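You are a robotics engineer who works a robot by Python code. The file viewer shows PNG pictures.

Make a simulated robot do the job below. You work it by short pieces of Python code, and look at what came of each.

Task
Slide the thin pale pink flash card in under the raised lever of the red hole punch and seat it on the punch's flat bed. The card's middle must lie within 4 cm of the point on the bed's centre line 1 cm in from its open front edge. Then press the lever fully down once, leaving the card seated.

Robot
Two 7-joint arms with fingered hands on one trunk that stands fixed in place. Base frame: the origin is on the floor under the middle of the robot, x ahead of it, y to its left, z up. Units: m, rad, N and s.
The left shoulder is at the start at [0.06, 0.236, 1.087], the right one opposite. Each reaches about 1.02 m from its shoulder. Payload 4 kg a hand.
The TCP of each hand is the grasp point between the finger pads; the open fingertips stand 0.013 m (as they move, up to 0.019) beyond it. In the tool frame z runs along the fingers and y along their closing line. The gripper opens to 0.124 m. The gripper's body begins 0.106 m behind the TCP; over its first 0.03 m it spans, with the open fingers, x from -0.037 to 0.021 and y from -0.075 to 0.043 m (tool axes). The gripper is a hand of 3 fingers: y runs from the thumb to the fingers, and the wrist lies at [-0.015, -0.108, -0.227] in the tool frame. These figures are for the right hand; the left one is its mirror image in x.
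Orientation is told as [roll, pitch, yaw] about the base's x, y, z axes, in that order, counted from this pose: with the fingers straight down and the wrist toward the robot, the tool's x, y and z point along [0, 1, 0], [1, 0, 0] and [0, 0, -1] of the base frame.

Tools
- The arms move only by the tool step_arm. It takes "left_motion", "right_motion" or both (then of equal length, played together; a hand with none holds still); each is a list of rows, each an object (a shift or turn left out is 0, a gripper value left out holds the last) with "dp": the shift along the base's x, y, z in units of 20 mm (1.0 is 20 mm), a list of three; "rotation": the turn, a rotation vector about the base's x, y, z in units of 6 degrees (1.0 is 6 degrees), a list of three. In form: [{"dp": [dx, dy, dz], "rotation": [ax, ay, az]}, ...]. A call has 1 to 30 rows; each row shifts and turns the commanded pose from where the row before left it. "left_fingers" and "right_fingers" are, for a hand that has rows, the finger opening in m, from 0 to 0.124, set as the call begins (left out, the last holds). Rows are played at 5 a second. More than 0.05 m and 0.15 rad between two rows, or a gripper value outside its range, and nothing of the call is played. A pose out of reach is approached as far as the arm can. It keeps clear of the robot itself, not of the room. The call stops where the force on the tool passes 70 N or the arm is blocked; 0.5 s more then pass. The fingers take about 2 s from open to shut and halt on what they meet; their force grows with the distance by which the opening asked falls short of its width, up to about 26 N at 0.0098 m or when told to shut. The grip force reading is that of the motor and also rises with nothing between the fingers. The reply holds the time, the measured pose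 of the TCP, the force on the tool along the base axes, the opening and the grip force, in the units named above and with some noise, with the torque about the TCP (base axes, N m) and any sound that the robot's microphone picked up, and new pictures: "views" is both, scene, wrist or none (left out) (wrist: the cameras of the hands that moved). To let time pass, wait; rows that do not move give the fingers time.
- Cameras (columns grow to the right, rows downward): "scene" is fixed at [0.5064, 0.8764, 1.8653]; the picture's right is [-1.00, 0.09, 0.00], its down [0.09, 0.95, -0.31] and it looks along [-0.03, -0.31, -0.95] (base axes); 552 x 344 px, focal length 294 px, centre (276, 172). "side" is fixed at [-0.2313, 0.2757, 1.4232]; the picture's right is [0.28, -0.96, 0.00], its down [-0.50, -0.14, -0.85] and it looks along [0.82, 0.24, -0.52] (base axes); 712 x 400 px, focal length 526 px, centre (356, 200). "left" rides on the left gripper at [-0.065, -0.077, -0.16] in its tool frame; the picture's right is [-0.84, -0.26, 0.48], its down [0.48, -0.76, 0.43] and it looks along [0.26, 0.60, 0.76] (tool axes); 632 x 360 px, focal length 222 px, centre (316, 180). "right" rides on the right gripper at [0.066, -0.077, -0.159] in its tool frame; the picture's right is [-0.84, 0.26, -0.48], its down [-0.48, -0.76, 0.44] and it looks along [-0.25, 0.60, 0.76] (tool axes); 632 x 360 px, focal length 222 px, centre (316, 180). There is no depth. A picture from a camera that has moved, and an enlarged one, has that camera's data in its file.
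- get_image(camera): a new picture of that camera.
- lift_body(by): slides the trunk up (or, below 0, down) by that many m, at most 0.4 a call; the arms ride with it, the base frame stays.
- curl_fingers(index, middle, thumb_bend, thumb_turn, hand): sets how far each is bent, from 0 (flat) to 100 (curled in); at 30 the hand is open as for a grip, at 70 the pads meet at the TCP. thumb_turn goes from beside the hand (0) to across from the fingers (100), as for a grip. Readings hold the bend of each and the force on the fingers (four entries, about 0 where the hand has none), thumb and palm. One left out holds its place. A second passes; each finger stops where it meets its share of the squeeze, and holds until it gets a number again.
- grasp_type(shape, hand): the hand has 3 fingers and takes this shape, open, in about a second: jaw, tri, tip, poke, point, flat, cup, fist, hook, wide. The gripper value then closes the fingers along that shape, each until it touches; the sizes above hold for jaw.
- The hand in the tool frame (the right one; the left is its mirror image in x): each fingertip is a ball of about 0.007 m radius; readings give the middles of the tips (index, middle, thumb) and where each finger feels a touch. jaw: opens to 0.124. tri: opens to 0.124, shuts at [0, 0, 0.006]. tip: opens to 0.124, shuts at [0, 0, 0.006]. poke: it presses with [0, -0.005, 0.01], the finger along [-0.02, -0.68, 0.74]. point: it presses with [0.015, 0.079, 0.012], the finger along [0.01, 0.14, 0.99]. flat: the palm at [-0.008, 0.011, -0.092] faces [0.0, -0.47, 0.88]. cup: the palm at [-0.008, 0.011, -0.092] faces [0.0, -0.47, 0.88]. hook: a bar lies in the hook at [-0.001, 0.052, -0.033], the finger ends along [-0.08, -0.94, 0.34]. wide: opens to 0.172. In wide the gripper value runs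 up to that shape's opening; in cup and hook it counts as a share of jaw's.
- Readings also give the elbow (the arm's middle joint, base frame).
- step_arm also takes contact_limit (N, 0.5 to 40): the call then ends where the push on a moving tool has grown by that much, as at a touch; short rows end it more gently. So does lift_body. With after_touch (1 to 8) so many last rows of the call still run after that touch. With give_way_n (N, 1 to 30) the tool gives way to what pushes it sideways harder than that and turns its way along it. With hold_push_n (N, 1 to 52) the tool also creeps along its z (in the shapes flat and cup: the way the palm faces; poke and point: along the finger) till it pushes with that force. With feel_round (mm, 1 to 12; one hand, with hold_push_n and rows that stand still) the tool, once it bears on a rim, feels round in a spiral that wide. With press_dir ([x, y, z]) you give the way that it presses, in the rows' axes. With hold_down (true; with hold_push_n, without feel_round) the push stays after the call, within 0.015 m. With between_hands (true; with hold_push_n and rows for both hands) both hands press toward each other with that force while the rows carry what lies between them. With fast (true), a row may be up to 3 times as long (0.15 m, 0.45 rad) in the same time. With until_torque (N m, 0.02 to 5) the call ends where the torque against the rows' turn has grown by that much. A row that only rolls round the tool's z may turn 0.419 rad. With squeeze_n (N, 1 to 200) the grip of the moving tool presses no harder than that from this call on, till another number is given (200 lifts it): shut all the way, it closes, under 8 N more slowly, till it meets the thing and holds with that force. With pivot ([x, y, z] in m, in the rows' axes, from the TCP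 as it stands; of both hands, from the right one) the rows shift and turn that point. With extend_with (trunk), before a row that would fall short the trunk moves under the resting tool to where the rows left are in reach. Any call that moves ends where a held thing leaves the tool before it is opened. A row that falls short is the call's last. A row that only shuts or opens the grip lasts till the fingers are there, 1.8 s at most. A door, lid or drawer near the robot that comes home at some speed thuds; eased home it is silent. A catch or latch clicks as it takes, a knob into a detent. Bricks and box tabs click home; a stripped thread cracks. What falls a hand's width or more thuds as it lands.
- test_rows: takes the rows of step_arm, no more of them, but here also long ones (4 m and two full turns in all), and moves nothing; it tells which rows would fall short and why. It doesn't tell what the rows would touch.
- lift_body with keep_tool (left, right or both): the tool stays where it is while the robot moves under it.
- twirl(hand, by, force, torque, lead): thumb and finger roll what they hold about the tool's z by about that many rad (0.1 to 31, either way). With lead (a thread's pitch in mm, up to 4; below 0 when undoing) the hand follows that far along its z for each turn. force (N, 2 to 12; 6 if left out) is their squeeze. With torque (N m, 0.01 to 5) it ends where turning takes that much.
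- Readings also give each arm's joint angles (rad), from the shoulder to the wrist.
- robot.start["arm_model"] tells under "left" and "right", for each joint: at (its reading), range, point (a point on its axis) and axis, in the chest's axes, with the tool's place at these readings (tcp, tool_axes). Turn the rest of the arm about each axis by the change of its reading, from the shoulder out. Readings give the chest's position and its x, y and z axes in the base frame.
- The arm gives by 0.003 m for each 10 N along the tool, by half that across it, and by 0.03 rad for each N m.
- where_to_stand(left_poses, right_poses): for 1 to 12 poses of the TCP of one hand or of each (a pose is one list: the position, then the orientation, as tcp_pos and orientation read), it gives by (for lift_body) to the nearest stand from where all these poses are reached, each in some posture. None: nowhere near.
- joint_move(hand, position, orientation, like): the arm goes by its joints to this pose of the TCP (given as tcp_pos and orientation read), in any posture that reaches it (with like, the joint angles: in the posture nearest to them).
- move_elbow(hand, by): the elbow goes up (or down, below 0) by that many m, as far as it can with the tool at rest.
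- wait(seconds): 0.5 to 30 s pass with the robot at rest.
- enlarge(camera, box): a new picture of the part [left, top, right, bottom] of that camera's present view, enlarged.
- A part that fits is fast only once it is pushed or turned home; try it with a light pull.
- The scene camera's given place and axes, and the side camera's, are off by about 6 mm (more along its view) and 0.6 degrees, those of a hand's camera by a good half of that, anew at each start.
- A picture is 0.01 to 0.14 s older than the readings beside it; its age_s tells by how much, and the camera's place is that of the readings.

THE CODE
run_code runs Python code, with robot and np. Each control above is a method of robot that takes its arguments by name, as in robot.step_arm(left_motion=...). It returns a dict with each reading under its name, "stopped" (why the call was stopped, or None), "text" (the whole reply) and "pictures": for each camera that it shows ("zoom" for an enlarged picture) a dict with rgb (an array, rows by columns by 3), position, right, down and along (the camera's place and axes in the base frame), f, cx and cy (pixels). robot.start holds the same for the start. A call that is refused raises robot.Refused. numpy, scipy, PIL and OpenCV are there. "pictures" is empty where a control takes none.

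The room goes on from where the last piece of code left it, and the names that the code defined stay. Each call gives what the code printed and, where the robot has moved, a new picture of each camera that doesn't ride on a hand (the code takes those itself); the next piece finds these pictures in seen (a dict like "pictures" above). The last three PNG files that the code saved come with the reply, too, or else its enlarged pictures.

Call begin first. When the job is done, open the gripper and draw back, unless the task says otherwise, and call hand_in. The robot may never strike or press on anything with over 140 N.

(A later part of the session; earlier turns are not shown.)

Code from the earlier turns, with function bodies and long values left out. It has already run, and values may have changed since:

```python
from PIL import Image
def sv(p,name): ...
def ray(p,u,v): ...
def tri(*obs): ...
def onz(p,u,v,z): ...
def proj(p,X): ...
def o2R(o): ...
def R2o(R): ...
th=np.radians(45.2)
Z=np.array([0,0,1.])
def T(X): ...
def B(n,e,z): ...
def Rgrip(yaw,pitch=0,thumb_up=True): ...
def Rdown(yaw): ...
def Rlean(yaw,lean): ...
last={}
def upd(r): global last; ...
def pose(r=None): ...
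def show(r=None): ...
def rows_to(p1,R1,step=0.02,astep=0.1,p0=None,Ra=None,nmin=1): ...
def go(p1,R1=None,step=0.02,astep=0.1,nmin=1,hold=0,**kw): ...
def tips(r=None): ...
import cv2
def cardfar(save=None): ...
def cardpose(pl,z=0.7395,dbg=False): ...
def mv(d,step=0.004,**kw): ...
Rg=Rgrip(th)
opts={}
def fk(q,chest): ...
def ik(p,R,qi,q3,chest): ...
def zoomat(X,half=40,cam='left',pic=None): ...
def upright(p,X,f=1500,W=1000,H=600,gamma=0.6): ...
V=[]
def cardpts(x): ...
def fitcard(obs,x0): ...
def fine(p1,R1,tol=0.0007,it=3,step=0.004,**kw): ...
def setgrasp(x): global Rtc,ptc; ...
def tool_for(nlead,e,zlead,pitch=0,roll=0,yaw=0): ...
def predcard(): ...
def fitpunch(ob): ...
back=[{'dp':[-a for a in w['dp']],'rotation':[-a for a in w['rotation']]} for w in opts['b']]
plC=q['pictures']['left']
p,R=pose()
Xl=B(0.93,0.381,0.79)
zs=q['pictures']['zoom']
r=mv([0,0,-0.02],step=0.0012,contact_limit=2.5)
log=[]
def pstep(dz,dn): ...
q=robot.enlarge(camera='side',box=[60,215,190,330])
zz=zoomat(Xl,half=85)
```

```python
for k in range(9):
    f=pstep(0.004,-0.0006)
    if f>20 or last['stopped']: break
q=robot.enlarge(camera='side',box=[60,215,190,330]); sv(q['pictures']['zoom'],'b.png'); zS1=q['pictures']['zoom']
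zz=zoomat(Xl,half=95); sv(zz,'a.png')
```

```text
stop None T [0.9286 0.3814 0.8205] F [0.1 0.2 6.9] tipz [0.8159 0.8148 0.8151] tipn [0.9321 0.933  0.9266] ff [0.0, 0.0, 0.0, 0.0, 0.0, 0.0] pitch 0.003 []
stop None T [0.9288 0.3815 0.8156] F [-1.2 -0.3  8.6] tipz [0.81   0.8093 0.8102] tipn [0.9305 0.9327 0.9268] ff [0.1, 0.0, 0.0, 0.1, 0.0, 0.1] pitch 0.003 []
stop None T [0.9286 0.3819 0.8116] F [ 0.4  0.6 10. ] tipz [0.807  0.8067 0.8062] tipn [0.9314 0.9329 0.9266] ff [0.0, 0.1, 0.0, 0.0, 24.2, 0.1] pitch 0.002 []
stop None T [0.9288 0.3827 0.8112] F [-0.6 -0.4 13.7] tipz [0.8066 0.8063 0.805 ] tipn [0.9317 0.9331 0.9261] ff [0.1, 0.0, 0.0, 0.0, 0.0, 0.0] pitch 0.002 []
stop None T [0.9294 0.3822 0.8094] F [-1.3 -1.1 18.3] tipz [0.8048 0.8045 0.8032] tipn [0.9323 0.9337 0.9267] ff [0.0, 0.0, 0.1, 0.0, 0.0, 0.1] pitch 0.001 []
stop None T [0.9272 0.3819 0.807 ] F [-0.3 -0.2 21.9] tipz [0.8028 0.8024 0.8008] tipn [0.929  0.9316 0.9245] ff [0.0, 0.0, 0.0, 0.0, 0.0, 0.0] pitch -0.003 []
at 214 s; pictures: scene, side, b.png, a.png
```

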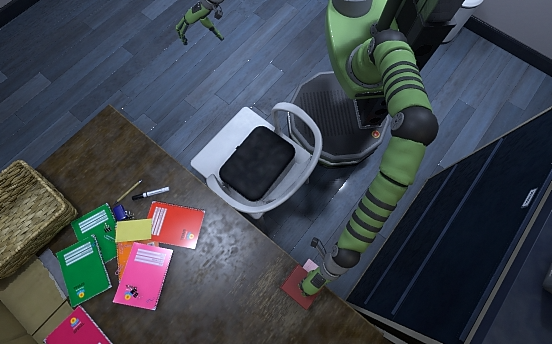

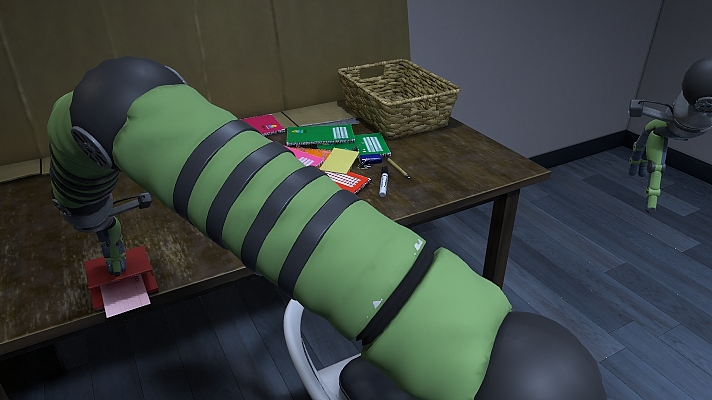

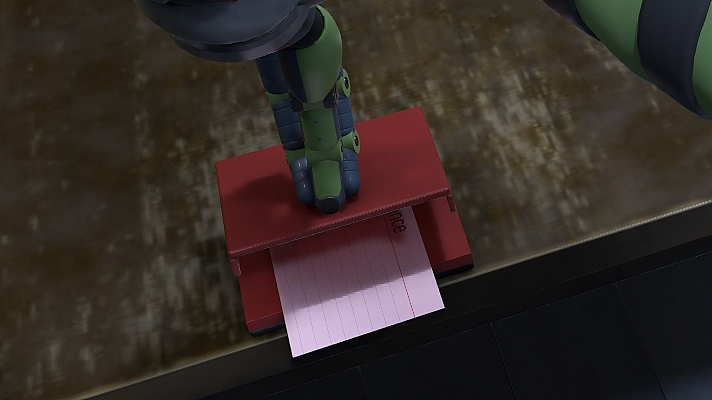

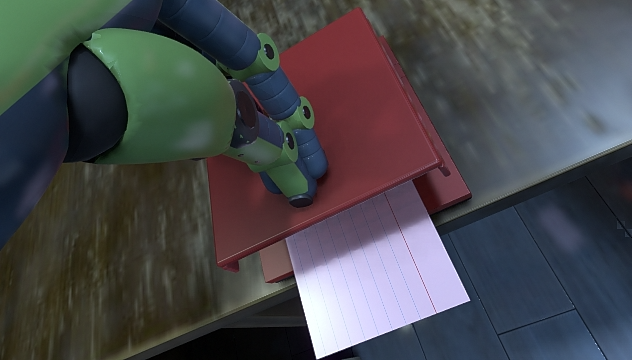

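```python
def sidez():
    return robot.enlarge(camera='side',box=[78,245,168,320])['pictures']['zoom']
ims=[sidez()]
for k in range(4):
    f=pstep(0.004,0.0); ims.append(sidez())
    if f>38 or last['stopped']: break
def g(im): return cv2.cvtColor(np.asarray(im['rgb']).astype('uint8'),cv2.COLOR_RGB2GRAY).astype('float32')
def red(im): a=np.asarray(im['rgb']).astype('float32'); return a[...,0]-a[...,1]
def track(a,b,u,v,h=22,s=25):
    t=red(a)[v-h:v+h,u-h:u+h]; w=red(b)[v-h-s:v+h+s,u-h-s:u+h+s]
    m=cv2.matchTemplate(w,t,cv2.TM_CCOEFF_NORMED); j,i=np.unravel_index(m.argmax(),m.shape); return (int(i-s),int(j-s))
out=np.vstack([np.clip((np.asarray(i['rgb'])/255.)**0.6*255,0,255).astype('uint8') for i in (ims[0],ims[-1])]); Image.fromarray(out).save('a.png')
for X in [onz(zS1,228,255,0.778),onz(zS1,449,188,0.778),onz(zS1,470,255,0.737)]:
    u,v=proj(ims[0],X).astype(int); print((u,v),[track(ims[0],i,u,v) for i in ims[1:]])
```

```text
stop None T [0.9275 0.3811 0.8071] F [ 0.1  0.5 24.7] tipz [0.8029 0.8025 0.8009] tipn [0.9293 0.9318 0.9248] ff [0.1, 0.0, 0.0, 0.1, 0.0, 0.0] pitch -0.005 []
stop None T [0.9287 0.3804 0.8054] F [-2.8 -1.1 29.2] tipz [0.801  0.7997 0.7989] tipn [0.9303 0.9316 0.926 ] ff [0.1, 0.0, 0.0, 0.0, 0.0, 0.0] pitch -0.005 []
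stop None T [0.9286 0.3811 0.8018] F [-3.7 -1.3 30.3] tipz [0.7981 0.7983 0.7953] tipn [0.9286 0.9319 0.9259] ff [0.0, 0.1, 0.0, 0.1, 0.1, 0.0] pitch -0.007 []
stop None T [0.9287 0.3812 0.7976] F [-4.4 -2.3 30.9] tipz [0.7948 0.7941 0.7918] tipn [0.9295 0.932  0.926 ] ff [0.0, 0.0, 0.1, 0.0, 0.1, 0.1] pitch -0.009 []
(np.int64(170), np.int64(230)) [(1, 3), (2, 7), (5, 16), (8, 25)]
(np.int64(509), np.int64(128)) [(1, 3), (2, 7), (5, 16), (8, 25)]
(np.int64(541), np.int64(230)) [(0, 0), (0, 0), (0, 0), (0, 0)]
at 220 s; pictures: scene, side, a.png
```

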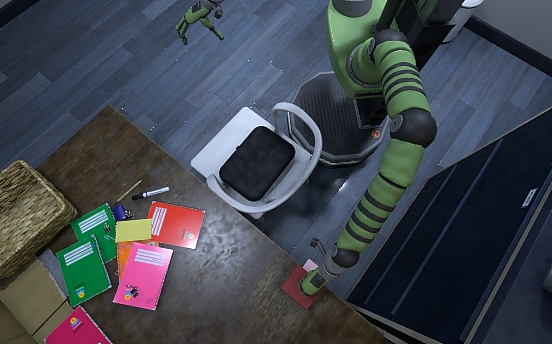

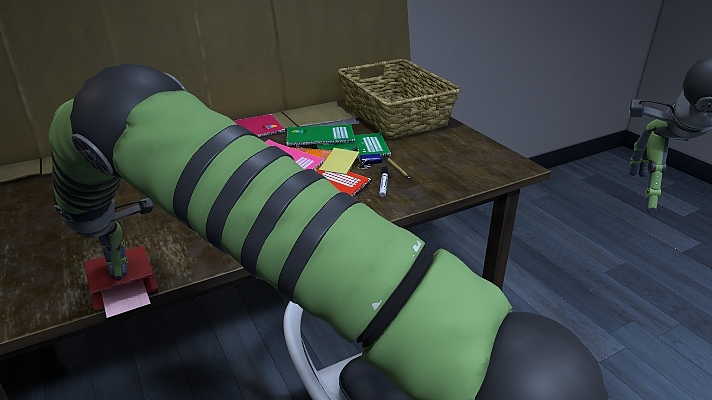

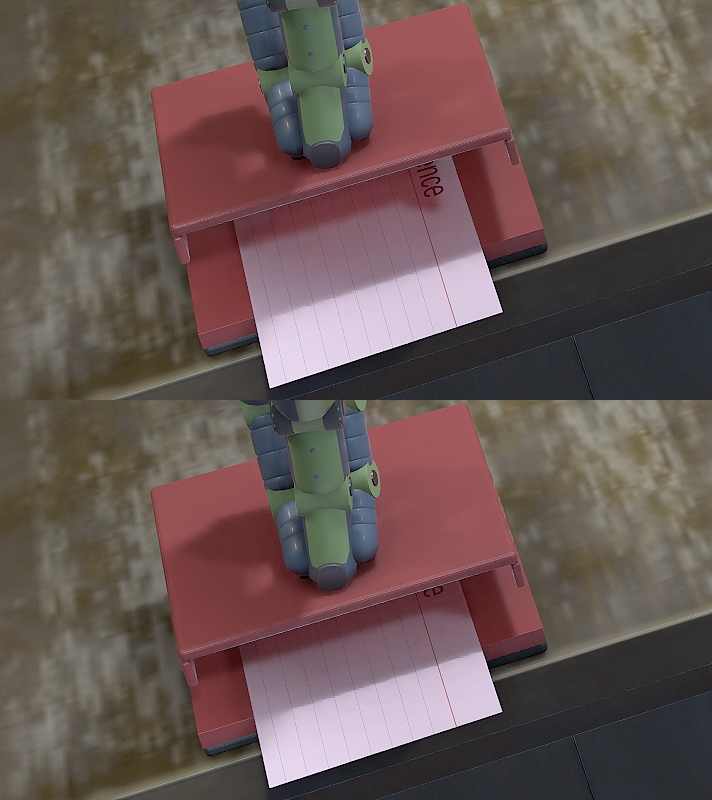

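```python
ims=[sidez()]; uv=np.array([517,153])
for k in range(7):
    f=pstep(0.004,-0.0003); ims.append(sidez())
    d=track(ims[-2],ims[-1],*uv); uv=uv+d; print('   lever moved px',d,'base',track(ims[0],ims[-1],541,230))
    if f>46 or last['stopped']: break
out=np.vstack([np.clip((np.asarray(i['rgb'])/255.)**0.6*255,0,255).astype('uint8') for i in (ims[0],ims[-1])]); Image.fromarray(out).save('a.png')
zz=zoomat(Xl,half=100); sv(zz,'b.png')
```

```text
stop None T [0.9286 0.3811 0.7972] F [-2.5  0.3 35.5] tipz [0.7944 0.7937 0.7914] tipn [0.9295 0.932  0.9259] ff [0.0, 0.0, 0.1, 0.0, 39.1, 0.1] pitch -0.011 []
   lever moved px (0, 1) base (0, 0)
stop None T [0.9294 0.3819 0.7968] F [-4.2 -0.4 42.1] tipz [0.794  0.7934 0.7909] tipn [0.9303 0.9327 0.9261] ff [24.3, 0.0, 0.0, 0.0, 43.6, 0.1] pitch -0.013 []
   lever moved px (0, 0) base (0, 0)
stop None T [0.9296 0.3816 0.7967] F [-6.6 -2.5 48.3] tipz [0.794  0.7925 0.7908] tipn [0.929  0.9335 0.9262] ff [22.2, 0.1, 0.0, 0.0, 50.4, 0.0] pitch -0.011 []
   lever moved px (0, 0) base (0, 0)
at 225 s; pictures: scene, side, a.png, b.png
```

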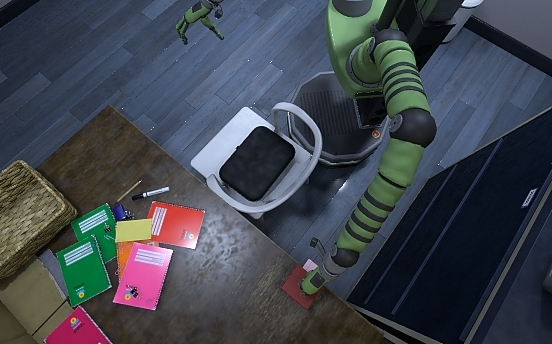

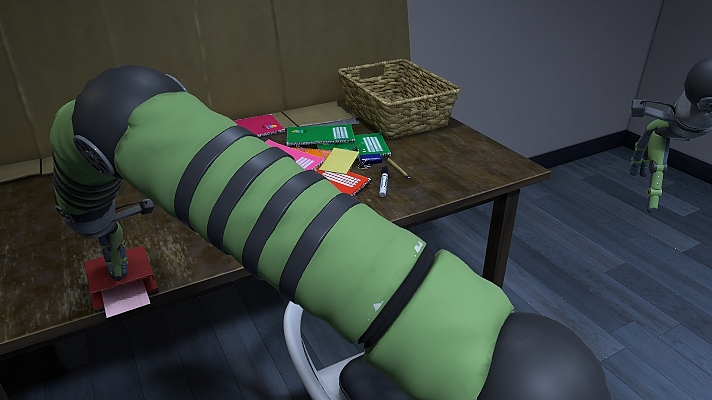

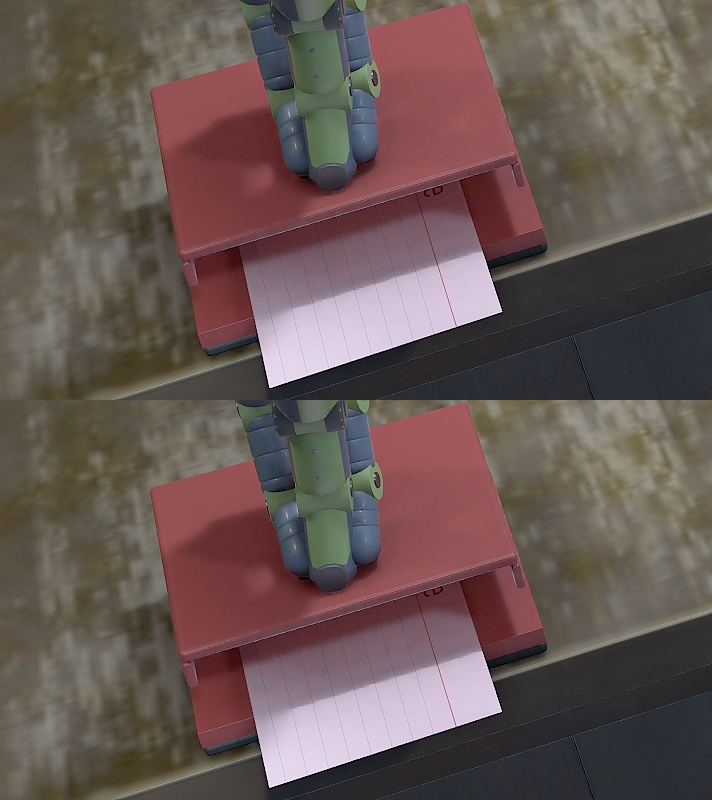

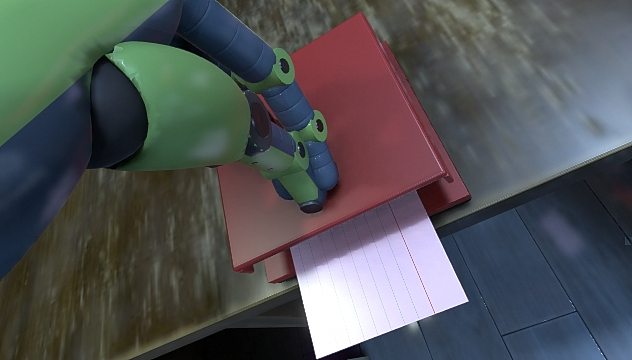

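```python
r=mv(B(0.003,0,0.045),step=0.003)
r=mv(B(0.004,0,0.045),step=0.003)
r=go(B(0.92,0.37,0.95),Rdown(th),step=0.012)
r=go(B(0.80,0.27,0.99),Rdown(th),step=0.015,left_fingers=0.124,hold=3,views='wrist')
zF=sidez(); Image.fromarray(np.clip((np.asarray(zF['rgb'])/255.)**0.6*255,0,255).astype('uint8')).save('a.png')
q=robot.enlarge(camera='scene',box=[210,235,340,325]); zs=q['pictures']['zoom']; sv(zs,'b.png')
zz=zoomat(B(0.92,0.381,0.76),half=50); sv(zz,'c.png')
```

```text
t 228.3 stop None T [0.9276 0.3823 0.8178] o [0.005, -0.003, 0.788] F [2.12 0.56 5.6 ] w 0.0 gf 26.4 ff [0.1, 0.0, 0.1, 0.0, 0.0, 0.0]
t 232.2 stop None T [0.9314 0.3811 0.857 ] o [0.004, 0.005, 0.79] F [-1.06 -0.21 -0.3 ] w 0.0 gf 26.0 ff [0.0, 0.0, 0.0, 0.1, 0.0, 0.0]
t 234.6 stop None T [0.9196 0.372  0.9505] o [-0.003, -0.003, 0.789] F [-0.57 -0.56 -0.5 ] w 0.0 gf 26.0 ff [0.1, 0.1, 0.1, 0.1, 0.0, 0.0]
t 237.6 stop None T [0.8022 0.269  0.9898] o [-0.003, -0.003, 0.789] F [-0.49  0.78  0.5 ] w 0.1174 gf 0.1 ff [0.0, 0.0, 0.0, 0.0, 0.0, 0.0]
at 239 s; pictures: scene, side, a.png, b.png, c.png
```

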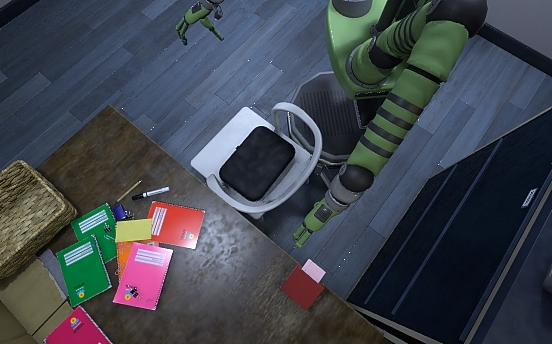

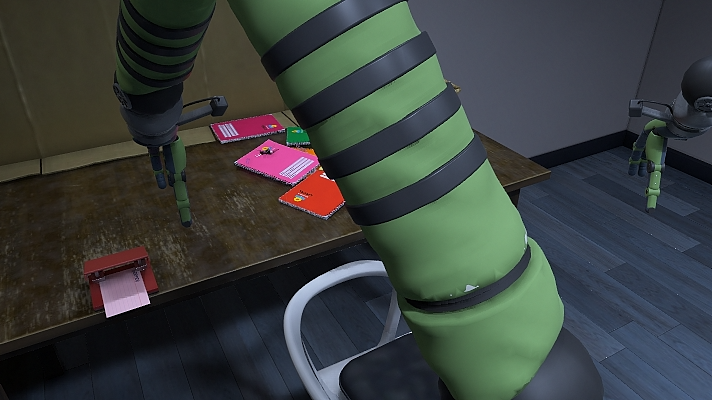

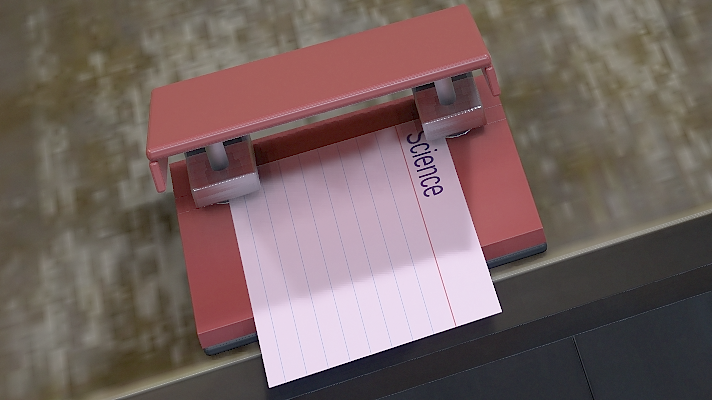

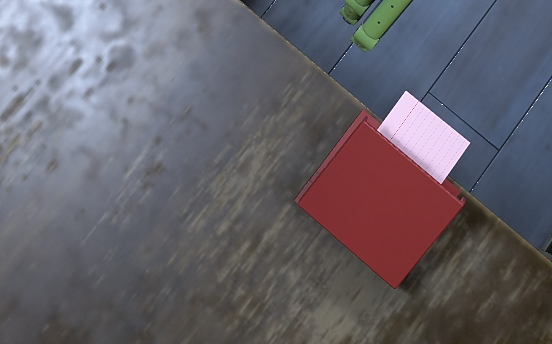

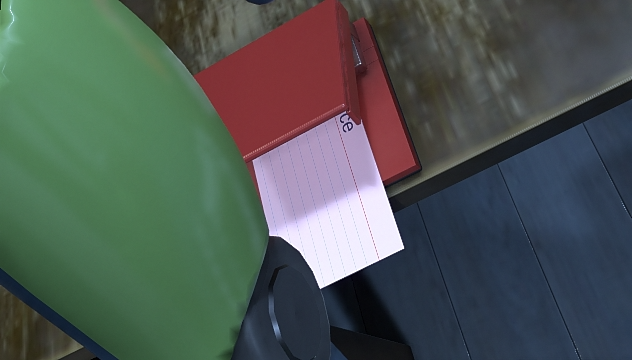

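```python
zb=0.737
FL,FR=onz(zF,198,333,zb),onz(zF,544,228,zb); NL,NR=onz(zF,269.5,388,zb),onz(zF,502,312.5,zb)
fa,fb=onz(zF,260,166,zb),onz(zF,418,120,zb)
u=(FL-FR)/np.linalg.norm(FL-FR); n_=np.cross(u,Z); tgt=(FL+FR)/2+0.01*n_
ax=np.cross((NL-NR)/np.linalg.norm(NL-NR),Z); nm=(NL+NR)/2; ln=((fa+fb)/2-nm)@ax; c=nm+ax*ln/2
print('card size',ln,np.linalg.norm(NL-NR),'offset in, sideways',(c-tgt)@n_,(c-tgt)@u,'dist',np.linalg.norm(c-tgt))
upd(robot.wait(seconds=2)); show()
```

```text
card size 0.12826468954075126 0.07712385662056165 offset in, sideways 0.013779898261468734 0.002488324279994146 dist 0.01400276236386369
t 242.6 stop None T [0.8022 0.269  0.9897] o [-0.003, -0.003, 0.789] F [-0.21  0.5   0.8 ] w 0.1174 gf 0.1 ff [0.0, 0.0, 0.0, 0.1, 0.0, 0.1]
at 243 s; pictures: scene, side
```

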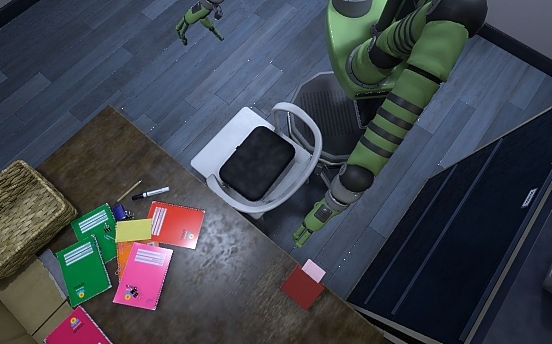

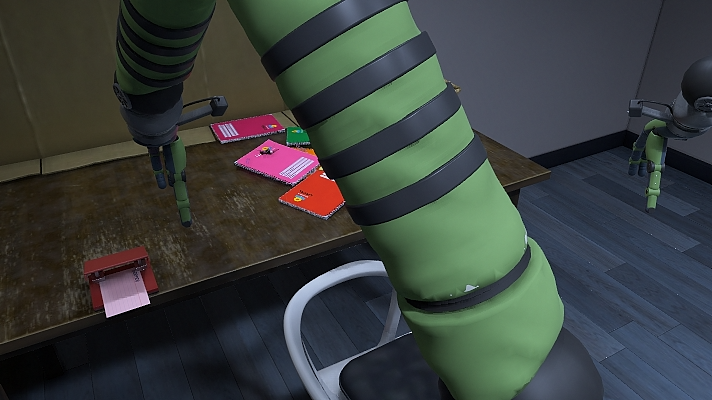

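Request:
hand_in()

```text
Handed in.
```

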